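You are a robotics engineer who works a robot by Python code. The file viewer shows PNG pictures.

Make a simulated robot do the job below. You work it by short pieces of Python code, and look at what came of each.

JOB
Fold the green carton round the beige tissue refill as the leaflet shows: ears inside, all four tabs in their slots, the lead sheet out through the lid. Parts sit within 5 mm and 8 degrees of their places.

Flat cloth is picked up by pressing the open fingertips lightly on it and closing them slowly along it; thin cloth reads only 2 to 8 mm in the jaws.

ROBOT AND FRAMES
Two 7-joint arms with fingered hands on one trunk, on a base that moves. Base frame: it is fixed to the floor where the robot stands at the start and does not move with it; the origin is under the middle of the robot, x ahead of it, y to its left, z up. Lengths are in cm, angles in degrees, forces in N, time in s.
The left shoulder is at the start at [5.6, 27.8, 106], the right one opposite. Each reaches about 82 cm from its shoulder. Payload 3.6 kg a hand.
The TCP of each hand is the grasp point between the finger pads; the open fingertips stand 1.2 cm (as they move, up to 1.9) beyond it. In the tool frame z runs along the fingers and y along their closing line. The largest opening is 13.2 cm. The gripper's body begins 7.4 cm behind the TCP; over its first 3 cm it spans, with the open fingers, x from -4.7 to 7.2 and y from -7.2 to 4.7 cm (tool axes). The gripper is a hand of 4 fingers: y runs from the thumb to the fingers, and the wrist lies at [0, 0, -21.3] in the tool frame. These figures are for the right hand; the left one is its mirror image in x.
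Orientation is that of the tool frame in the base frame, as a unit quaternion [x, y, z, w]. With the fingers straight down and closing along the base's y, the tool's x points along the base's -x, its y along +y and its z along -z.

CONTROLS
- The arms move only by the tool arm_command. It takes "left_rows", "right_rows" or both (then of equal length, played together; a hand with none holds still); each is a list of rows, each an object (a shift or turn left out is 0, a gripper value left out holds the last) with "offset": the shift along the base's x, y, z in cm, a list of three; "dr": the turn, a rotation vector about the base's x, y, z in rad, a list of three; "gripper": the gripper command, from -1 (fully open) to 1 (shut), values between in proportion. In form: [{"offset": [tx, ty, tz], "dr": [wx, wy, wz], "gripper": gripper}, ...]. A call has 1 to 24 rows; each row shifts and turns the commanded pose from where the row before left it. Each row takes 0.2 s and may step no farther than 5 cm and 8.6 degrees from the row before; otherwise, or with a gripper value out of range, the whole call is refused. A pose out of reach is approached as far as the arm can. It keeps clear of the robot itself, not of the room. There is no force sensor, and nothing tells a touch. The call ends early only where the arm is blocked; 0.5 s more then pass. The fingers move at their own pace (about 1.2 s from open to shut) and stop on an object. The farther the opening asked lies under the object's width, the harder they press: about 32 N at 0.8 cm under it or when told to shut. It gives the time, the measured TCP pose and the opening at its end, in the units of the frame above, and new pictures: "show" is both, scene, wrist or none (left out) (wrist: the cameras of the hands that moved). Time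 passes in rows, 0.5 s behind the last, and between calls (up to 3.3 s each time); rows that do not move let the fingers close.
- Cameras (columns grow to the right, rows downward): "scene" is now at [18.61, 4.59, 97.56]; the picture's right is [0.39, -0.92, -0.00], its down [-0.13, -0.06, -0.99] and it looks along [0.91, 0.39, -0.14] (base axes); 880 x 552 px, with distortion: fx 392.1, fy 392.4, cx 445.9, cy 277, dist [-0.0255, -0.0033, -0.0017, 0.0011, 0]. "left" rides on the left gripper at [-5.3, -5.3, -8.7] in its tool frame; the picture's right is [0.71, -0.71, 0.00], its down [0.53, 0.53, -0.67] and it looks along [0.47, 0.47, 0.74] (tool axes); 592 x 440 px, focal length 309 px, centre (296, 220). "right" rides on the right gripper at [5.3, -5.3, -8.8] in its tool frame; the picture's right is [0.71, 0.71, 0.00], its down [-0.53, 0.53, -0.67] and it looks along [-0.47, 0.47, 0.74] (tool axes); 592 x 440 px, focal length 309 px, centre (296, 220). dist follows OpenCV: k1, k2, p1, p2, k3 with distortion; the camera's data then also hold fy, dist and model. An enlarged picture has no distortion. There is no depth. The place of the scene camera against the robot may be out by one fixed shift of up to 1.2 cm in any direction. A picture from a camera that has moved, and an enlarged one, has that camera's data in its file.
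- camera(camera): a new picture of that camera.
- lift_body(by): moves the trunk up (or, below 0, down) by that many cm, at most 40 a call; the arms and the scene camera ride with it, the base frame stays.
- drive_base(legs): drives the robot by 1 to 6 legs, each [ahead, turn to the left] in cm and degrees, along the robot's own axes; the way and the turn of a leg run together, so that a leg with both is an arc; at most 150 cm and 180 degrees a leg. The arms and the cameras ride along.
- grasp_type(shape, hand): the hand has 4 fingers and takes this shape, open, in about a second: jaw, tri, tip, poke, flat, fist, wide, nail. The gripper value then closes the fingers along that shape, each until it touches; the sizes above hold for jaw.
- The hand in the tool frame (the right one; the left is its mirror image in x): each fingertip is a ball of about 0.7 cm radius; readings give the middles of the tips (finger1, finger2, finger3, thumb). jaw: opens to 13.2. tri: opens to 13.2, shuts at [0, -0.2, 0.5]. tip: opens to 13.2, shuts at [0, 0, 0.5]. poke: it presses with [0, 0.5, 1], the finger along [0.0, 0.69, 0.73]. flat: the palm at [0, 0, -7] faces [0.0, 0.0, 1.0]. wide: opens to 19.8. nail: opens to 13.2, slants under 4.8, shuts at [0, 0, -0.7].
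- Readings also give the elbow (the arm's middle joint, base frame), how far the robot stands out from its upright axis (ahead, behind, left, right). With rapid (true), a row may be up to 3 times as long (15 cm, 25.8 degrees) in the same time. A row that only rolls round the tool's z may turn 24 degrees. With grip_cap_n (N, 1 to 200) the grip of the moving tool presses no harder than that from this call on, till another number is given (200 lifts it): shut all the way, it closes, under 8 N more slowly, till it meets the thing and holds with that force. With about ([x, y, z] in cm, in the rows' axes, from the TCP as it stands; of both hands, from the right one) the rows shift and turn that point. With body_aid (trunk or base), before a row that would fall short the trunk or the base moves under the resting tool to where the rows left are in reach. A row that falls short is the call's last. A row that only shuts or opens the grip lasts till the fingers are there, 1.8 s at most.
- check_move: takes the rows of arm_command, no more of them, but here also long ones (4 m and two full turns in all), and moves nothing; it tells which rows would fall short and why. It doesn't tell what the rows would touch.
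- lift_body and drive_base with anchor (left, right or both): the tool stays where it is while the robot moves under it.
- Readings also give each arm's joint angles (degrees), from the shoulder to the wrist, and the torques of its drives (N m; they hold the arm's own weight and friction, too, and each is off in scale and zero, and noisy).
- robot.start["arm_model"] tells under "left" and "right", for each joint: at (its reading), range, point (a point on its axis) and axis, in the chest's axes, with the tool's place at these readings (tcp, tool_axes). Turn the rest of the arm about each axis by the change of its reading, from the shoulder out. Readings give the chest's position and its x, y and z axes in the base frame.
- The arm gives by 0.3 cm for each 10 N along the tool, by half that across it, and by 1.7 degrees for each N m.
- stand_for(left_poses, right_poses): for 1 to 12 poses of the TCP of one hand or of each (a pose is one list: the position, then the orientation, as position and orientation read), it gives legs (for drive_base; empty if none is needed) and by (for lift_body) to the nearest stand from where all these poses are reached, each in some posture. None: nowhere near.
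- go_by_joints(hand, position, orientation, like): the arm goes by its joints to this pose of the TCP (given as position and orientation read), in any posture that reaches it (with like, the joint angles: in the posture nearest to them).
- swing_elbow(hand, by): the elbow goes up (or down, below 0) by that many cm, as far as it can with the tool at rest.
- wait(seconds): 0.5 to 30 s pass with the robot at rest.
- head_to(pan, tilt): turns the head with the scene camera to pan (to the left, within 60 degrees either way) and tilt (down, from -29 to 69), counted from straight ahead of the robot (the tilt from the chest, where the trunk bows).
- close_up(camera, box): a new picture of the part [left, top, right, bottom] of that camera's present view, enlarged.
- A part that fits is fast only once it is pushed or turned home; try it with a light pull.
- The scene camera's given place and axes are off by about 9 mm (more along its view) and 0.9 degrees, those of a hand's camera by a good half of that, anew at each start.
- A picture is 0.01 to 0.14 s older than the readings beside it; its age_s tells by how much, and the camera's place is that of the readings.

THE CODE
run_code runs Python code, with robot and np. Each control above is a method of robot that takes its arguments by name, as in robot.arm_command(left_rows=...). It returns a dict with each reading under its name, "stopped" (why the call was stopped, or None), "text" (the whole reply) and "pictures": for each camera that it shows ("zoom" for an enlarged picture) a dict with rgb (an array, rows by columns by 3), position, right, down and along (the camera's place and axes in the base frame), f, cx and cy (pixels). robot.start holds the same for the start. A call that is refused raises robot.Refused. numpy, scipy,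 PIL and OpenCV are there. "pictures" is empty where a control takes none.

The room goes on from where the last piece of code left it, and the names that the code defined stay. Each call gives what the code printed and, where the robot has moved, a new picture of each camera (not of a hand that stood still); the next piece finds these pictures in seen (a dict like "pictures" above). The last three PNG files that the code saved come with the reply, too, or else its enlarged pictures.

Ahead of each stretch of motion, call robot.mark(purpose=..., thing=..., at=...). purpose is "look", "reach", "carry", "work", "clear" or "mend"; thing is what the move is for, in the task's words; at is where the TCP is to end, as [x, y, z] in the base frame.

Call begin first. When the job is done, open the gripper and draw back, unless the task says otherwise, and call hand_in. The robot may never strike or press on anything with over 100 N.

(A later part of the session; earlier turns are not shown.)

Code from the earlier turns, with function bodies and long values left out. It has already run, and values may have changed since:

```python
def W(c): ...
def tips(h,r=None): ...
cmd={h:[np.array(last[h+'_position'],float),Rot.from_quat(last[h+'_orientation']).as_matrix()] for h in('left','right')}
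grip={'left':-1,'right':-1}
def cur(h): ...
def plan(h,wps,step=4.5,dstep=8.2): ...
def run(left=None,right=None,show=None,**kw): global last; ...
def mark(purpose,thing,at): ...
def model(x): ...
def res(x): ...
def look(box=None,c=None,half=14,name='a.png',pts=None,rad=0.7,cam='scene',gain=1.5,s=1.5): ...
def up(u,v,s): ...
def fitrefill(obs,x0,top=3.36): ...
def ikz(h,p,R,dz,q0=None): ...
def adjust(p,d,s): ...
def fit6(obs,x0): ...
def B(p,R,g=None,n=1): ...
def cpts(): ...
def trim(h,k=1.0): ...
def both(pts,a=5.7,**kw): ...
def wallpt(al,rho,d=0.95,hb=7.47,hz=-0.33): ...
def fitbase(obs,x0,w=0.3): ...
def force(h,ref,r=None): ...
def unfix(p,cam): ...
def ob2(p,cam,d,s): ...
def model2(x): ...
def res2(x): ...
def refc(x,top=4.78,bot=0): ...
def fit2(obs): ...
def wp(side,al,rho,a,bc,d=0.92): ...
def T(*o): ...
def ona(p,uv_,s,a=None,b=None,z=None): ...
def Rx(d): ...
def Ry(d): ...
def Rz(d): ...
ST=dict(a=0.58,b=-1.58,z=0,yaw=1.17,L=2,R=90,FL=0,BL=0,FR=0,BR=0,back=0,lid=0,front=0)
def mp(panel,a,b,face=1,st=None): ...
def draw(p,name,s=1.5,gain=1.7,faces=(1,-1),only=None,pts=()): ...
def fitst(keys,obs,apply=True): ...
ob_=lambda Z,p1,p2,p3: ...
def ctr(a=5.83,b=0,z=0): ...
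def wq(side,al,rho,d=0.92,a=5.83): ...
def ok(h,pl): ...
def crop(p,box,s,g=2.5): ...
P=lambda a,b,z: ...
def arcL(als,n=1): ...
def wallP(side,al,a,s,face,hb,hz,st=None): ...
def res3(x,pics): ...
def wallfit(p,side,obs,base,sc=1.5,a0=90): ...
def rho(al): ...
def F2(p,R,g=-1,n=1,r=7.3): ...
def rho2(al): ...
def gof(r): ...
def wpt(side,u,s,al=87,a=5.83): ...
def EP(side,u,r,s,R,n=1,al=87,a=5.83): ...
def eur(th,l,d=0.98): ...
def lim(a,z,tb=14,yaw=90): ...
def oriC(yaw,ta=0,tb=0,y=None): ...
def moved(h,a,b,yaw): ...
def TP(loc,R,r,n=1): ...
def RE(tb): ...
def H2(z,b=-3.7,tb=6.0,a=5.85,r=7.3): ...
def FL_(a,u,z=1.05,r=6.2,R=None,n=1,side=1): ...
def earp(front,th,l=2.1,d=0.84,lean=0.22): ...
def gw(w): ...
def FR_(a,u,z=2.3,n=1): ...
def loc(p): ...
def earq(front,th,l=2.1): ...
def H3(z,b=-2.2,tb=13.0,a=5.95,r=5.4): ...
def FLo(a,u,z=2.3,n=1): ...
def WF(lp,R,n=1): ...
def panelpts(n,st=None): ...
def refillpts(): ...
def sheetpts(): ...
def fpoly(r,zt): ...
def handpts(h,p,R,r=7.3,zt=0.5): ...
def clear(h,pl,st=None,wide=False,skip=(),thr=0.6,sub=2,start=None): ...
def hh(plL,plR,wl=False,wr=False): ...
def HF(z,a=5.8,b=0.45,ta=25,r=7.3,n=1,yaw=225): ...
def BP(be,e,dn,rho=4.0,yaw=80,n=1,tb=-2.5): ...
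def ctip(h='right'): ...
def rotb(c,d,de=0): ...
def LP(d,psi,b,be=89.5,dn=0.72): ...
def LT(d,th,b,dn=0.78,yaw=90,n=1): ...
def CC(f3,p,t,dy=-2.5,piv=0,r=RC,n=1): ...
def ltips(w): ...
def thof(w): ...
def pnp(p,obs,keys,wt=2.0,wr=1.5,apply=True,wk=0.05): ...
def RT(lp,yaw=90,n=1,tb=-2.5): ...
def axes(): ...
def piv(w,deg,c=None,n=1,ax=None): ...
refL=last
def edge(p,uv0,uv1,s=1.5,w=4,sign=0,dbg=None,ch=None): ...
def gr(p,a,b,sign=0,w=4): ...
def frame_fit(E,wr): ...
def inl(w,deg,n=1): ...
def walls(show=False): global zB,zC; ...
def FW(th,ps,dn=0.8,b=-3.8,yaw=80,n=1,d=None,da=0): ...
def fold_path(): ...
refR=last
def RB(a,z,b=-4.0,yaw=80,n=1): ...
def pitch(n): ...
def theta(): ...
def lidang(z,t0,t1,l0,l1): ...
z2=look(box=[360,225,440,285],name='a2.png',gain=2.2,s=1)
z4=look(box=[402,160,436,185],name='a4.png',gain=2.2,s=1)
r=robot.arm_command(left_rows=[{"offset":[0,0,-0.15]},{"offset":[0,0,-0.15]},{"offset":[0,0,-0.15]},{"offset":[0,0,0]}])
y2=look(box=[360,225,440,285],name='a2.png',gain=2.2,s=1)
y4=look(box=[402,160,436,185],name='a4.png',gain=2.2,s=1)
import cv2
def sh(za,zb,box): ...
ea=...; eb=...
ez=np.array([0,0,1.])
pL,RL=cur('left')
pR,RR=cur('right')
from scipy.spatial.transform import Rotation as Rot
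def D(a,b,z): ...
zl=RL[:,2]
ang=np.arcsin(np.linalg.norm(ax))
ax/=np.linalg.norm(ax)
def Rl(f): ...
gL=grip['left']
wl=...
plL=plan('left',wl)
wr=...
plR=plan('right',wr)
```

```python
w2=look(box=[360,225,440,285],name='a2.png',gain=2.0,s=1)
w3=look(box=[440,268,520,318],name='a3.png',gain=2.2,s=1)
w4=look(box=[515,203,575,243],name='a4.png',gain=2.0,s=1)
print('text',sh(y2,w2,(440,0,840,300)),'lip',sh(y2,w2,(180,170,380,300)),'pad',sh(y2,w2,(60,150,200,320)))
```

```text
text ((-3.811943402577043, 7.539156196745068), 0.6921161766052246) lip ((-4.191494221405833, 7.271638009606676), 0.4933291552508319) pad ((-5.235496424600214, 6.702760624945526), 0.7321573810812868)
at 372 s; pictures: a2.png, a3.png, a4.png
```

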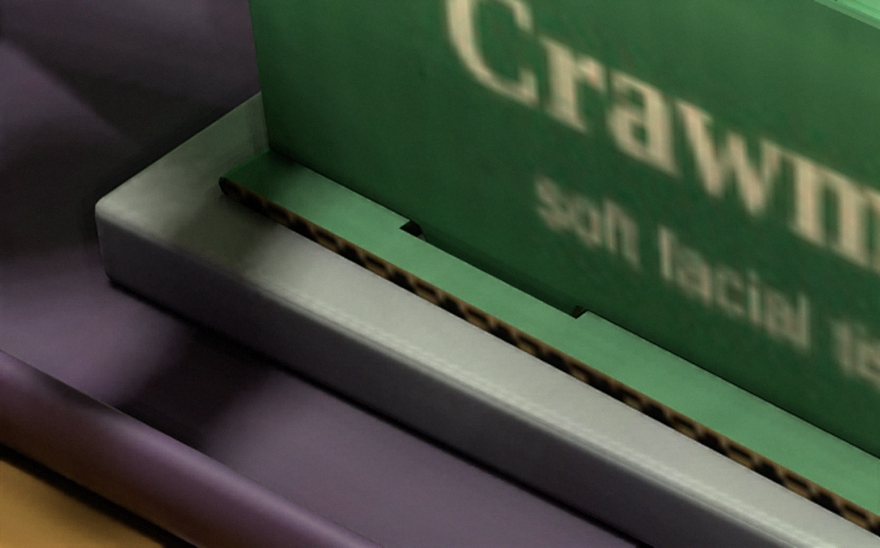

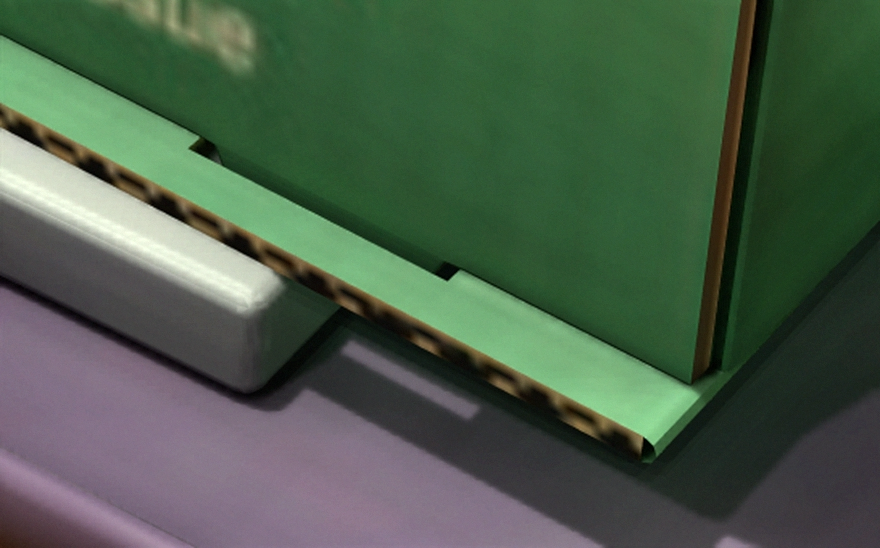

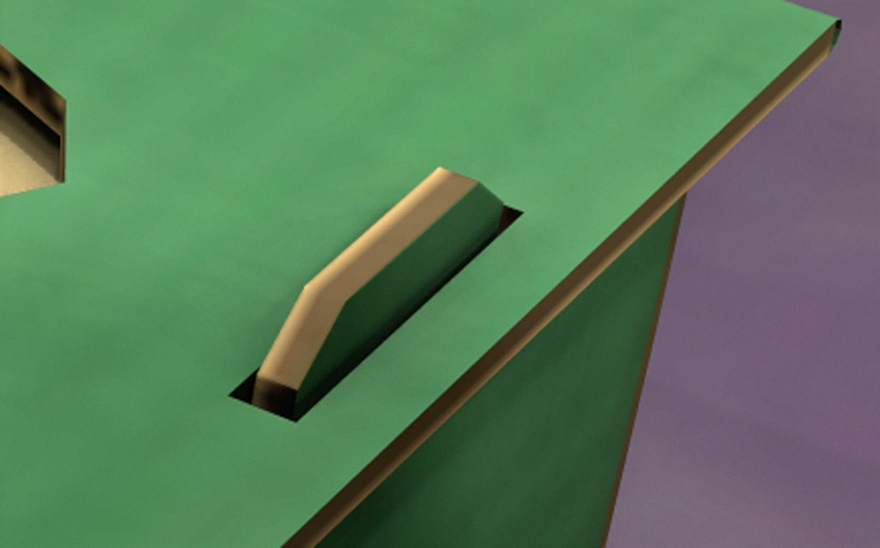

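```python
import os,glob
fs=sorted(glob.glob('*.png'),key=os.path.getmtime)
print(os.getcwd(),len(fs)); print(fs[:80])
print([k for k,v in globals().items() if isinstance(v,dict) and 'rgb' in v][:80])
l1=look(box=[255,80,445,270],cam='left',name='a2.png',gain=2.0,s=1)
l2=look(box=[300,235,460,365],cam='right',name='a3.png',gain=2.0,s=1)
```

```text
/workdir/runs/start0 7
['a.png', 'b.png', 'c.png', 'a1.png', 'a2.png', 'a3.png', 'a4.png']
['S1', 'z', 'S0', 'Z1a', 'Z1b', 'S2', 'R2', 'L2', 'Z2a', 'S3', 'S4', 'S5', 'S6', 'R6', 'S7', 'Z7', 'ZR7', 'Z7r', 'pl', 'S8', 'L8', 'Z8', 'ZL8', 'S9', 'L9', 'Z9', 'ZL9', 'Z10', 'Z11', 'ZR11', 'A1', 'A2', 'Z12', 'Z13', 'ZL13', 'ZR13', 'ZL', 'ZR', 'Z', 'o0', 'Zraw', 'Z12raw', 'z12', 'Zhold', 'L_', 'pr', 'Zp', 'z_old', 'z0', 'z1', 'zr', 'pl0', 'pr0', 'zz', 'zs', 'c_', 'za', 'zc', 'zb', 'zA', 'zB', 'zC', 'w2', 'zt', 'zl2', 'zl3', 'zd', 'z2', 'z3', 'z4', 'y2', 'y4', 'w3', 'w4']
at 372 s; pictures: a2.png, a3.png
```

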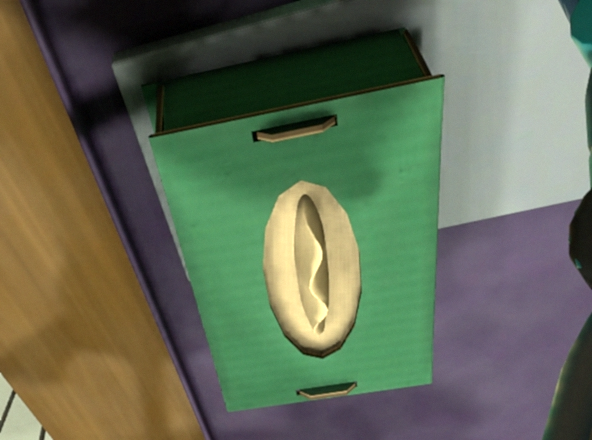

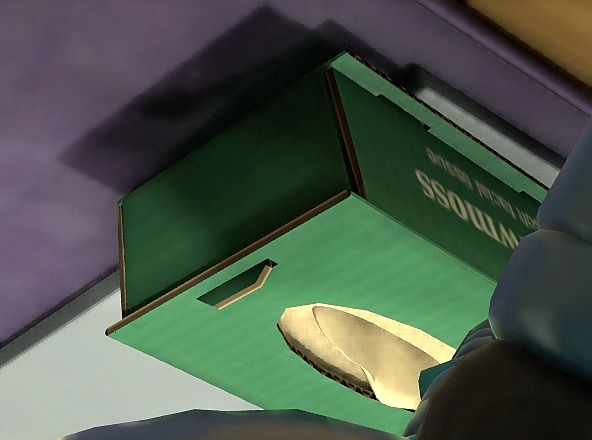

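```python
from PIL import Image
for n,f in [('Z1a','a.png'),('Z1b','b.png'),('Z2a','c.png')]:
    Image.fromarray(globals()[n]['rgb']).save(f)
```

```text
at 372 s; pictures: a.png, b.png, c.png
```

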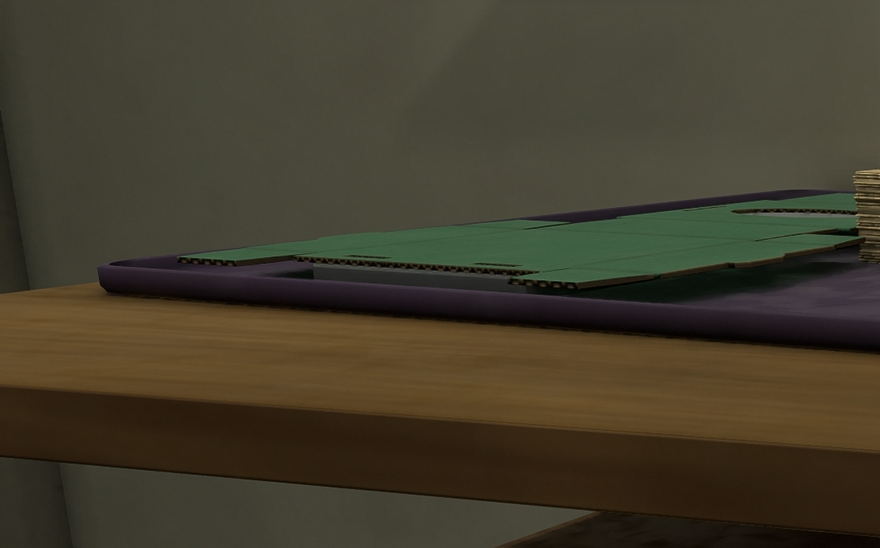

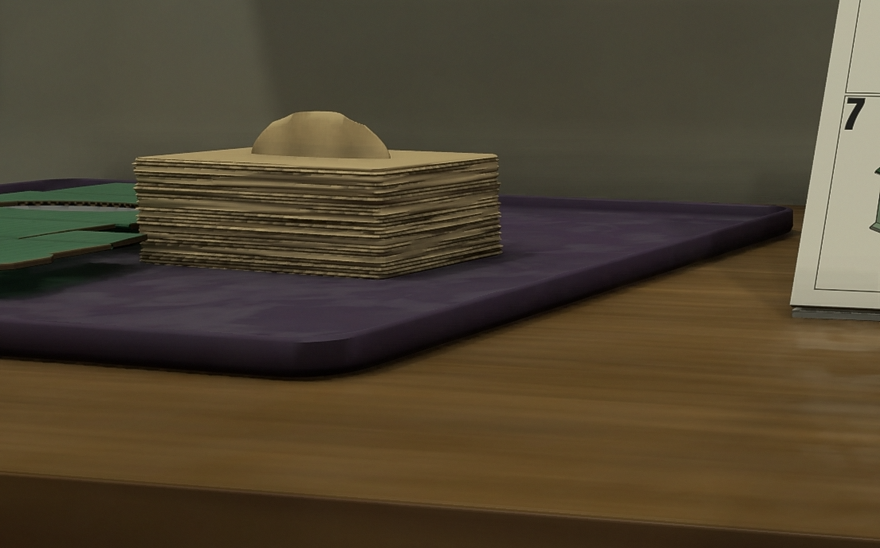

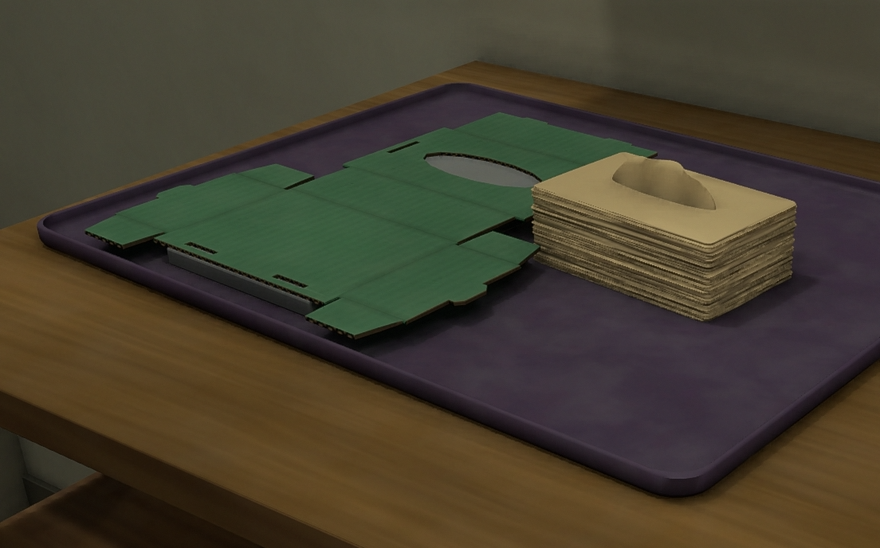

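```python
ks=['S0','S1','S2','S3','S4','S5']
ims=[np.array(Image.fromarray(globals()[k]['rgb']).resize((587,368))) for k in ks]
Image.fromarray(np.vstack([np.hstack(ims[:3]),np.hstack(ims[3:])])).save('a.png')
r=robot.wait(seconds=4); last=r
v2=look(box=[360,225,440,285],name='a2.png',gain=2.0,s=1)
v4=look(box=[515,203,575,243],name='a4.png',gain=2.0,s=1)
print('text',sh(w2,v2,(440,0,840,300)),'lip',sh(w2,v2,(180,170,380,300)))
print('tab',sh(w4,v4,(220,150,540,430)),'lid corner',sh(w4,v4,(680,0,880,200)))
```

```text
text ((1.7736791518194366, 0.24064851264449771), 0.7696955518086751) lip ((1.3668672896352092, 0.52899271825369), 0.7513922831217448)
tab ((-0.04028511289436665, 1.1695809860597706), 0.8511840323607127) lid corner ((-1.4753374121088143, 2.126742500191412), 0.8170545725822449)
at 376 s; pictures: scene, a.png, a2.png, a4.png
```

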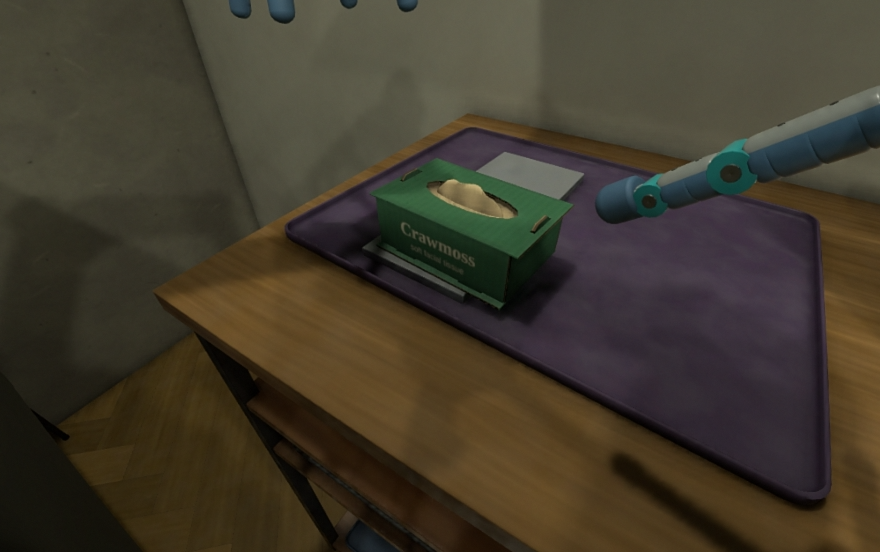

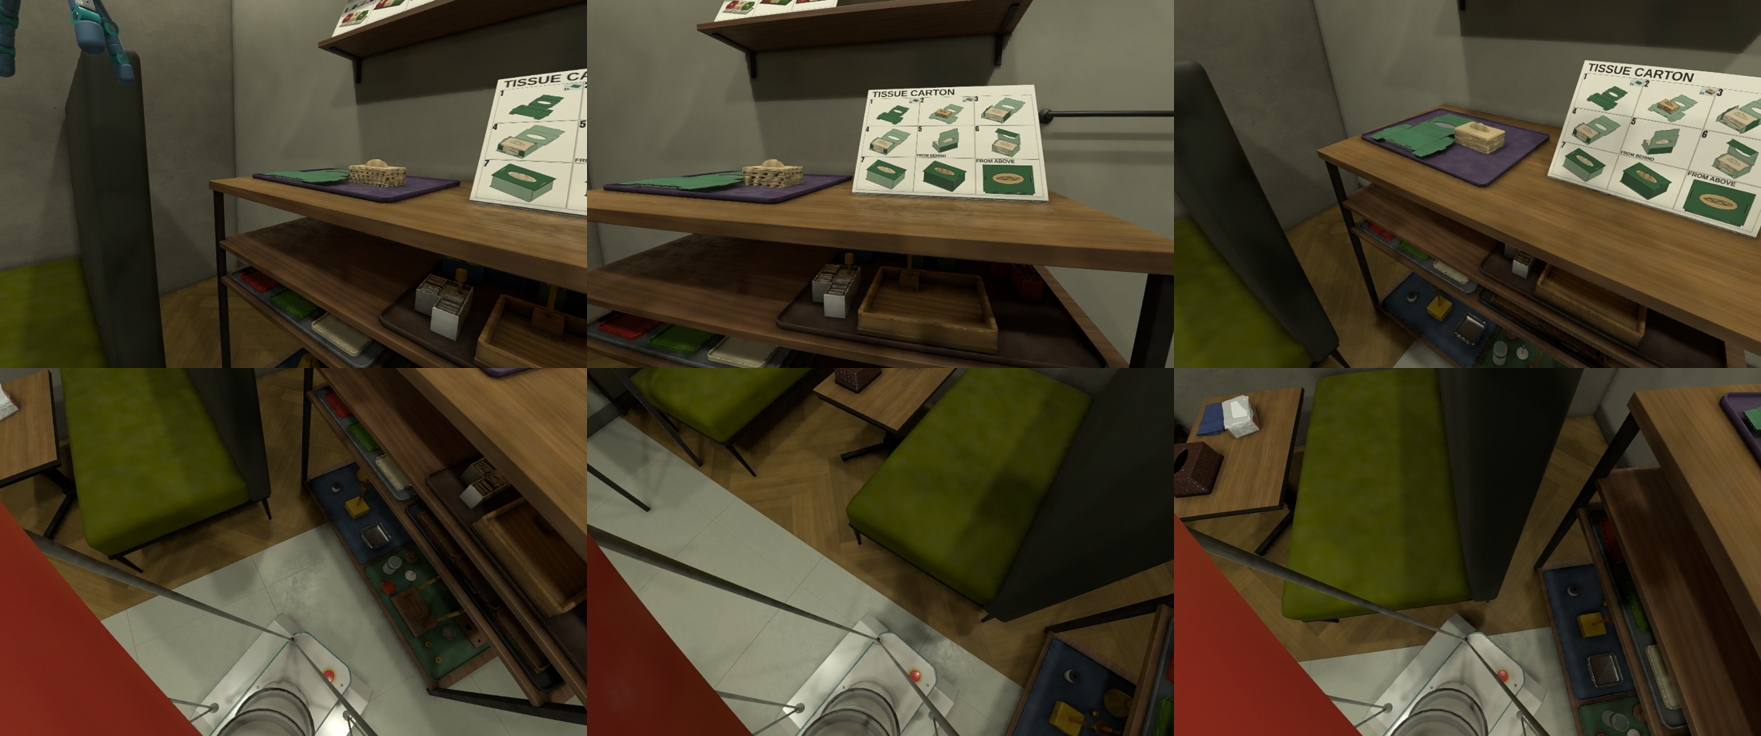

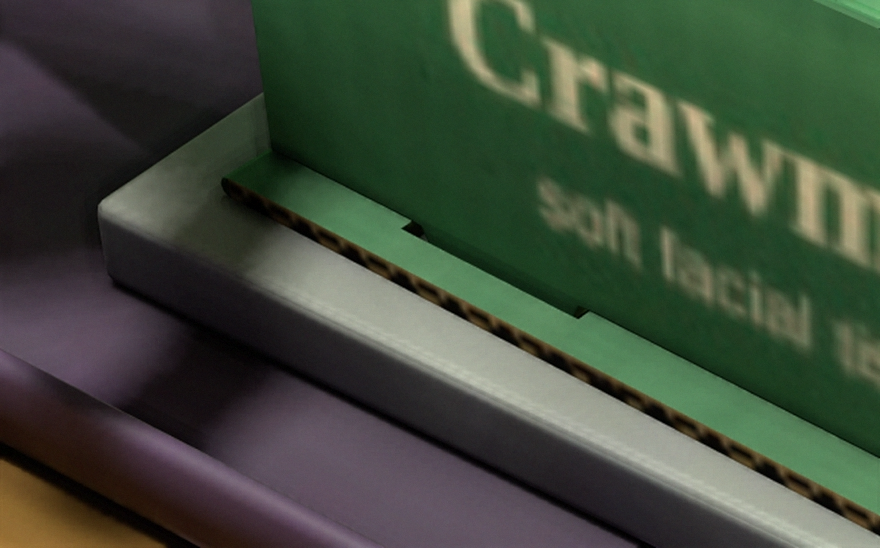

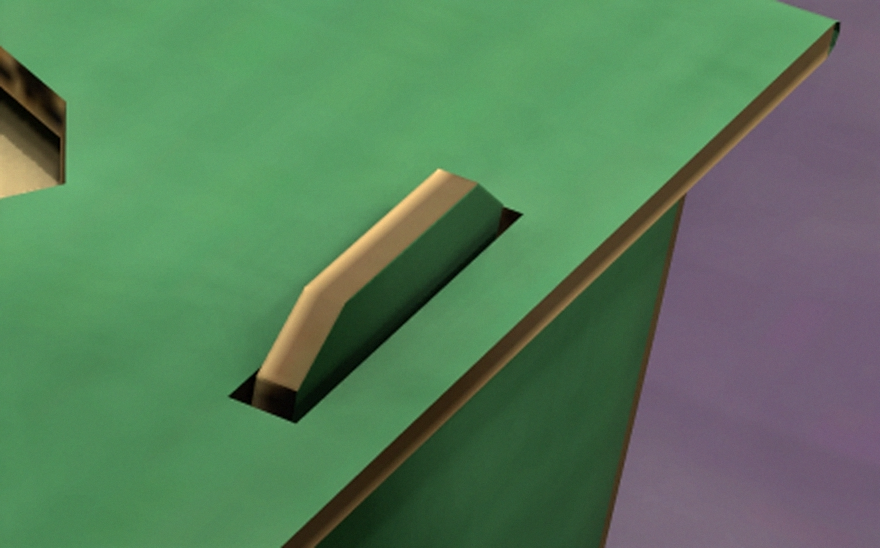

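Request:
hand_in()

```text
Handed in.
```

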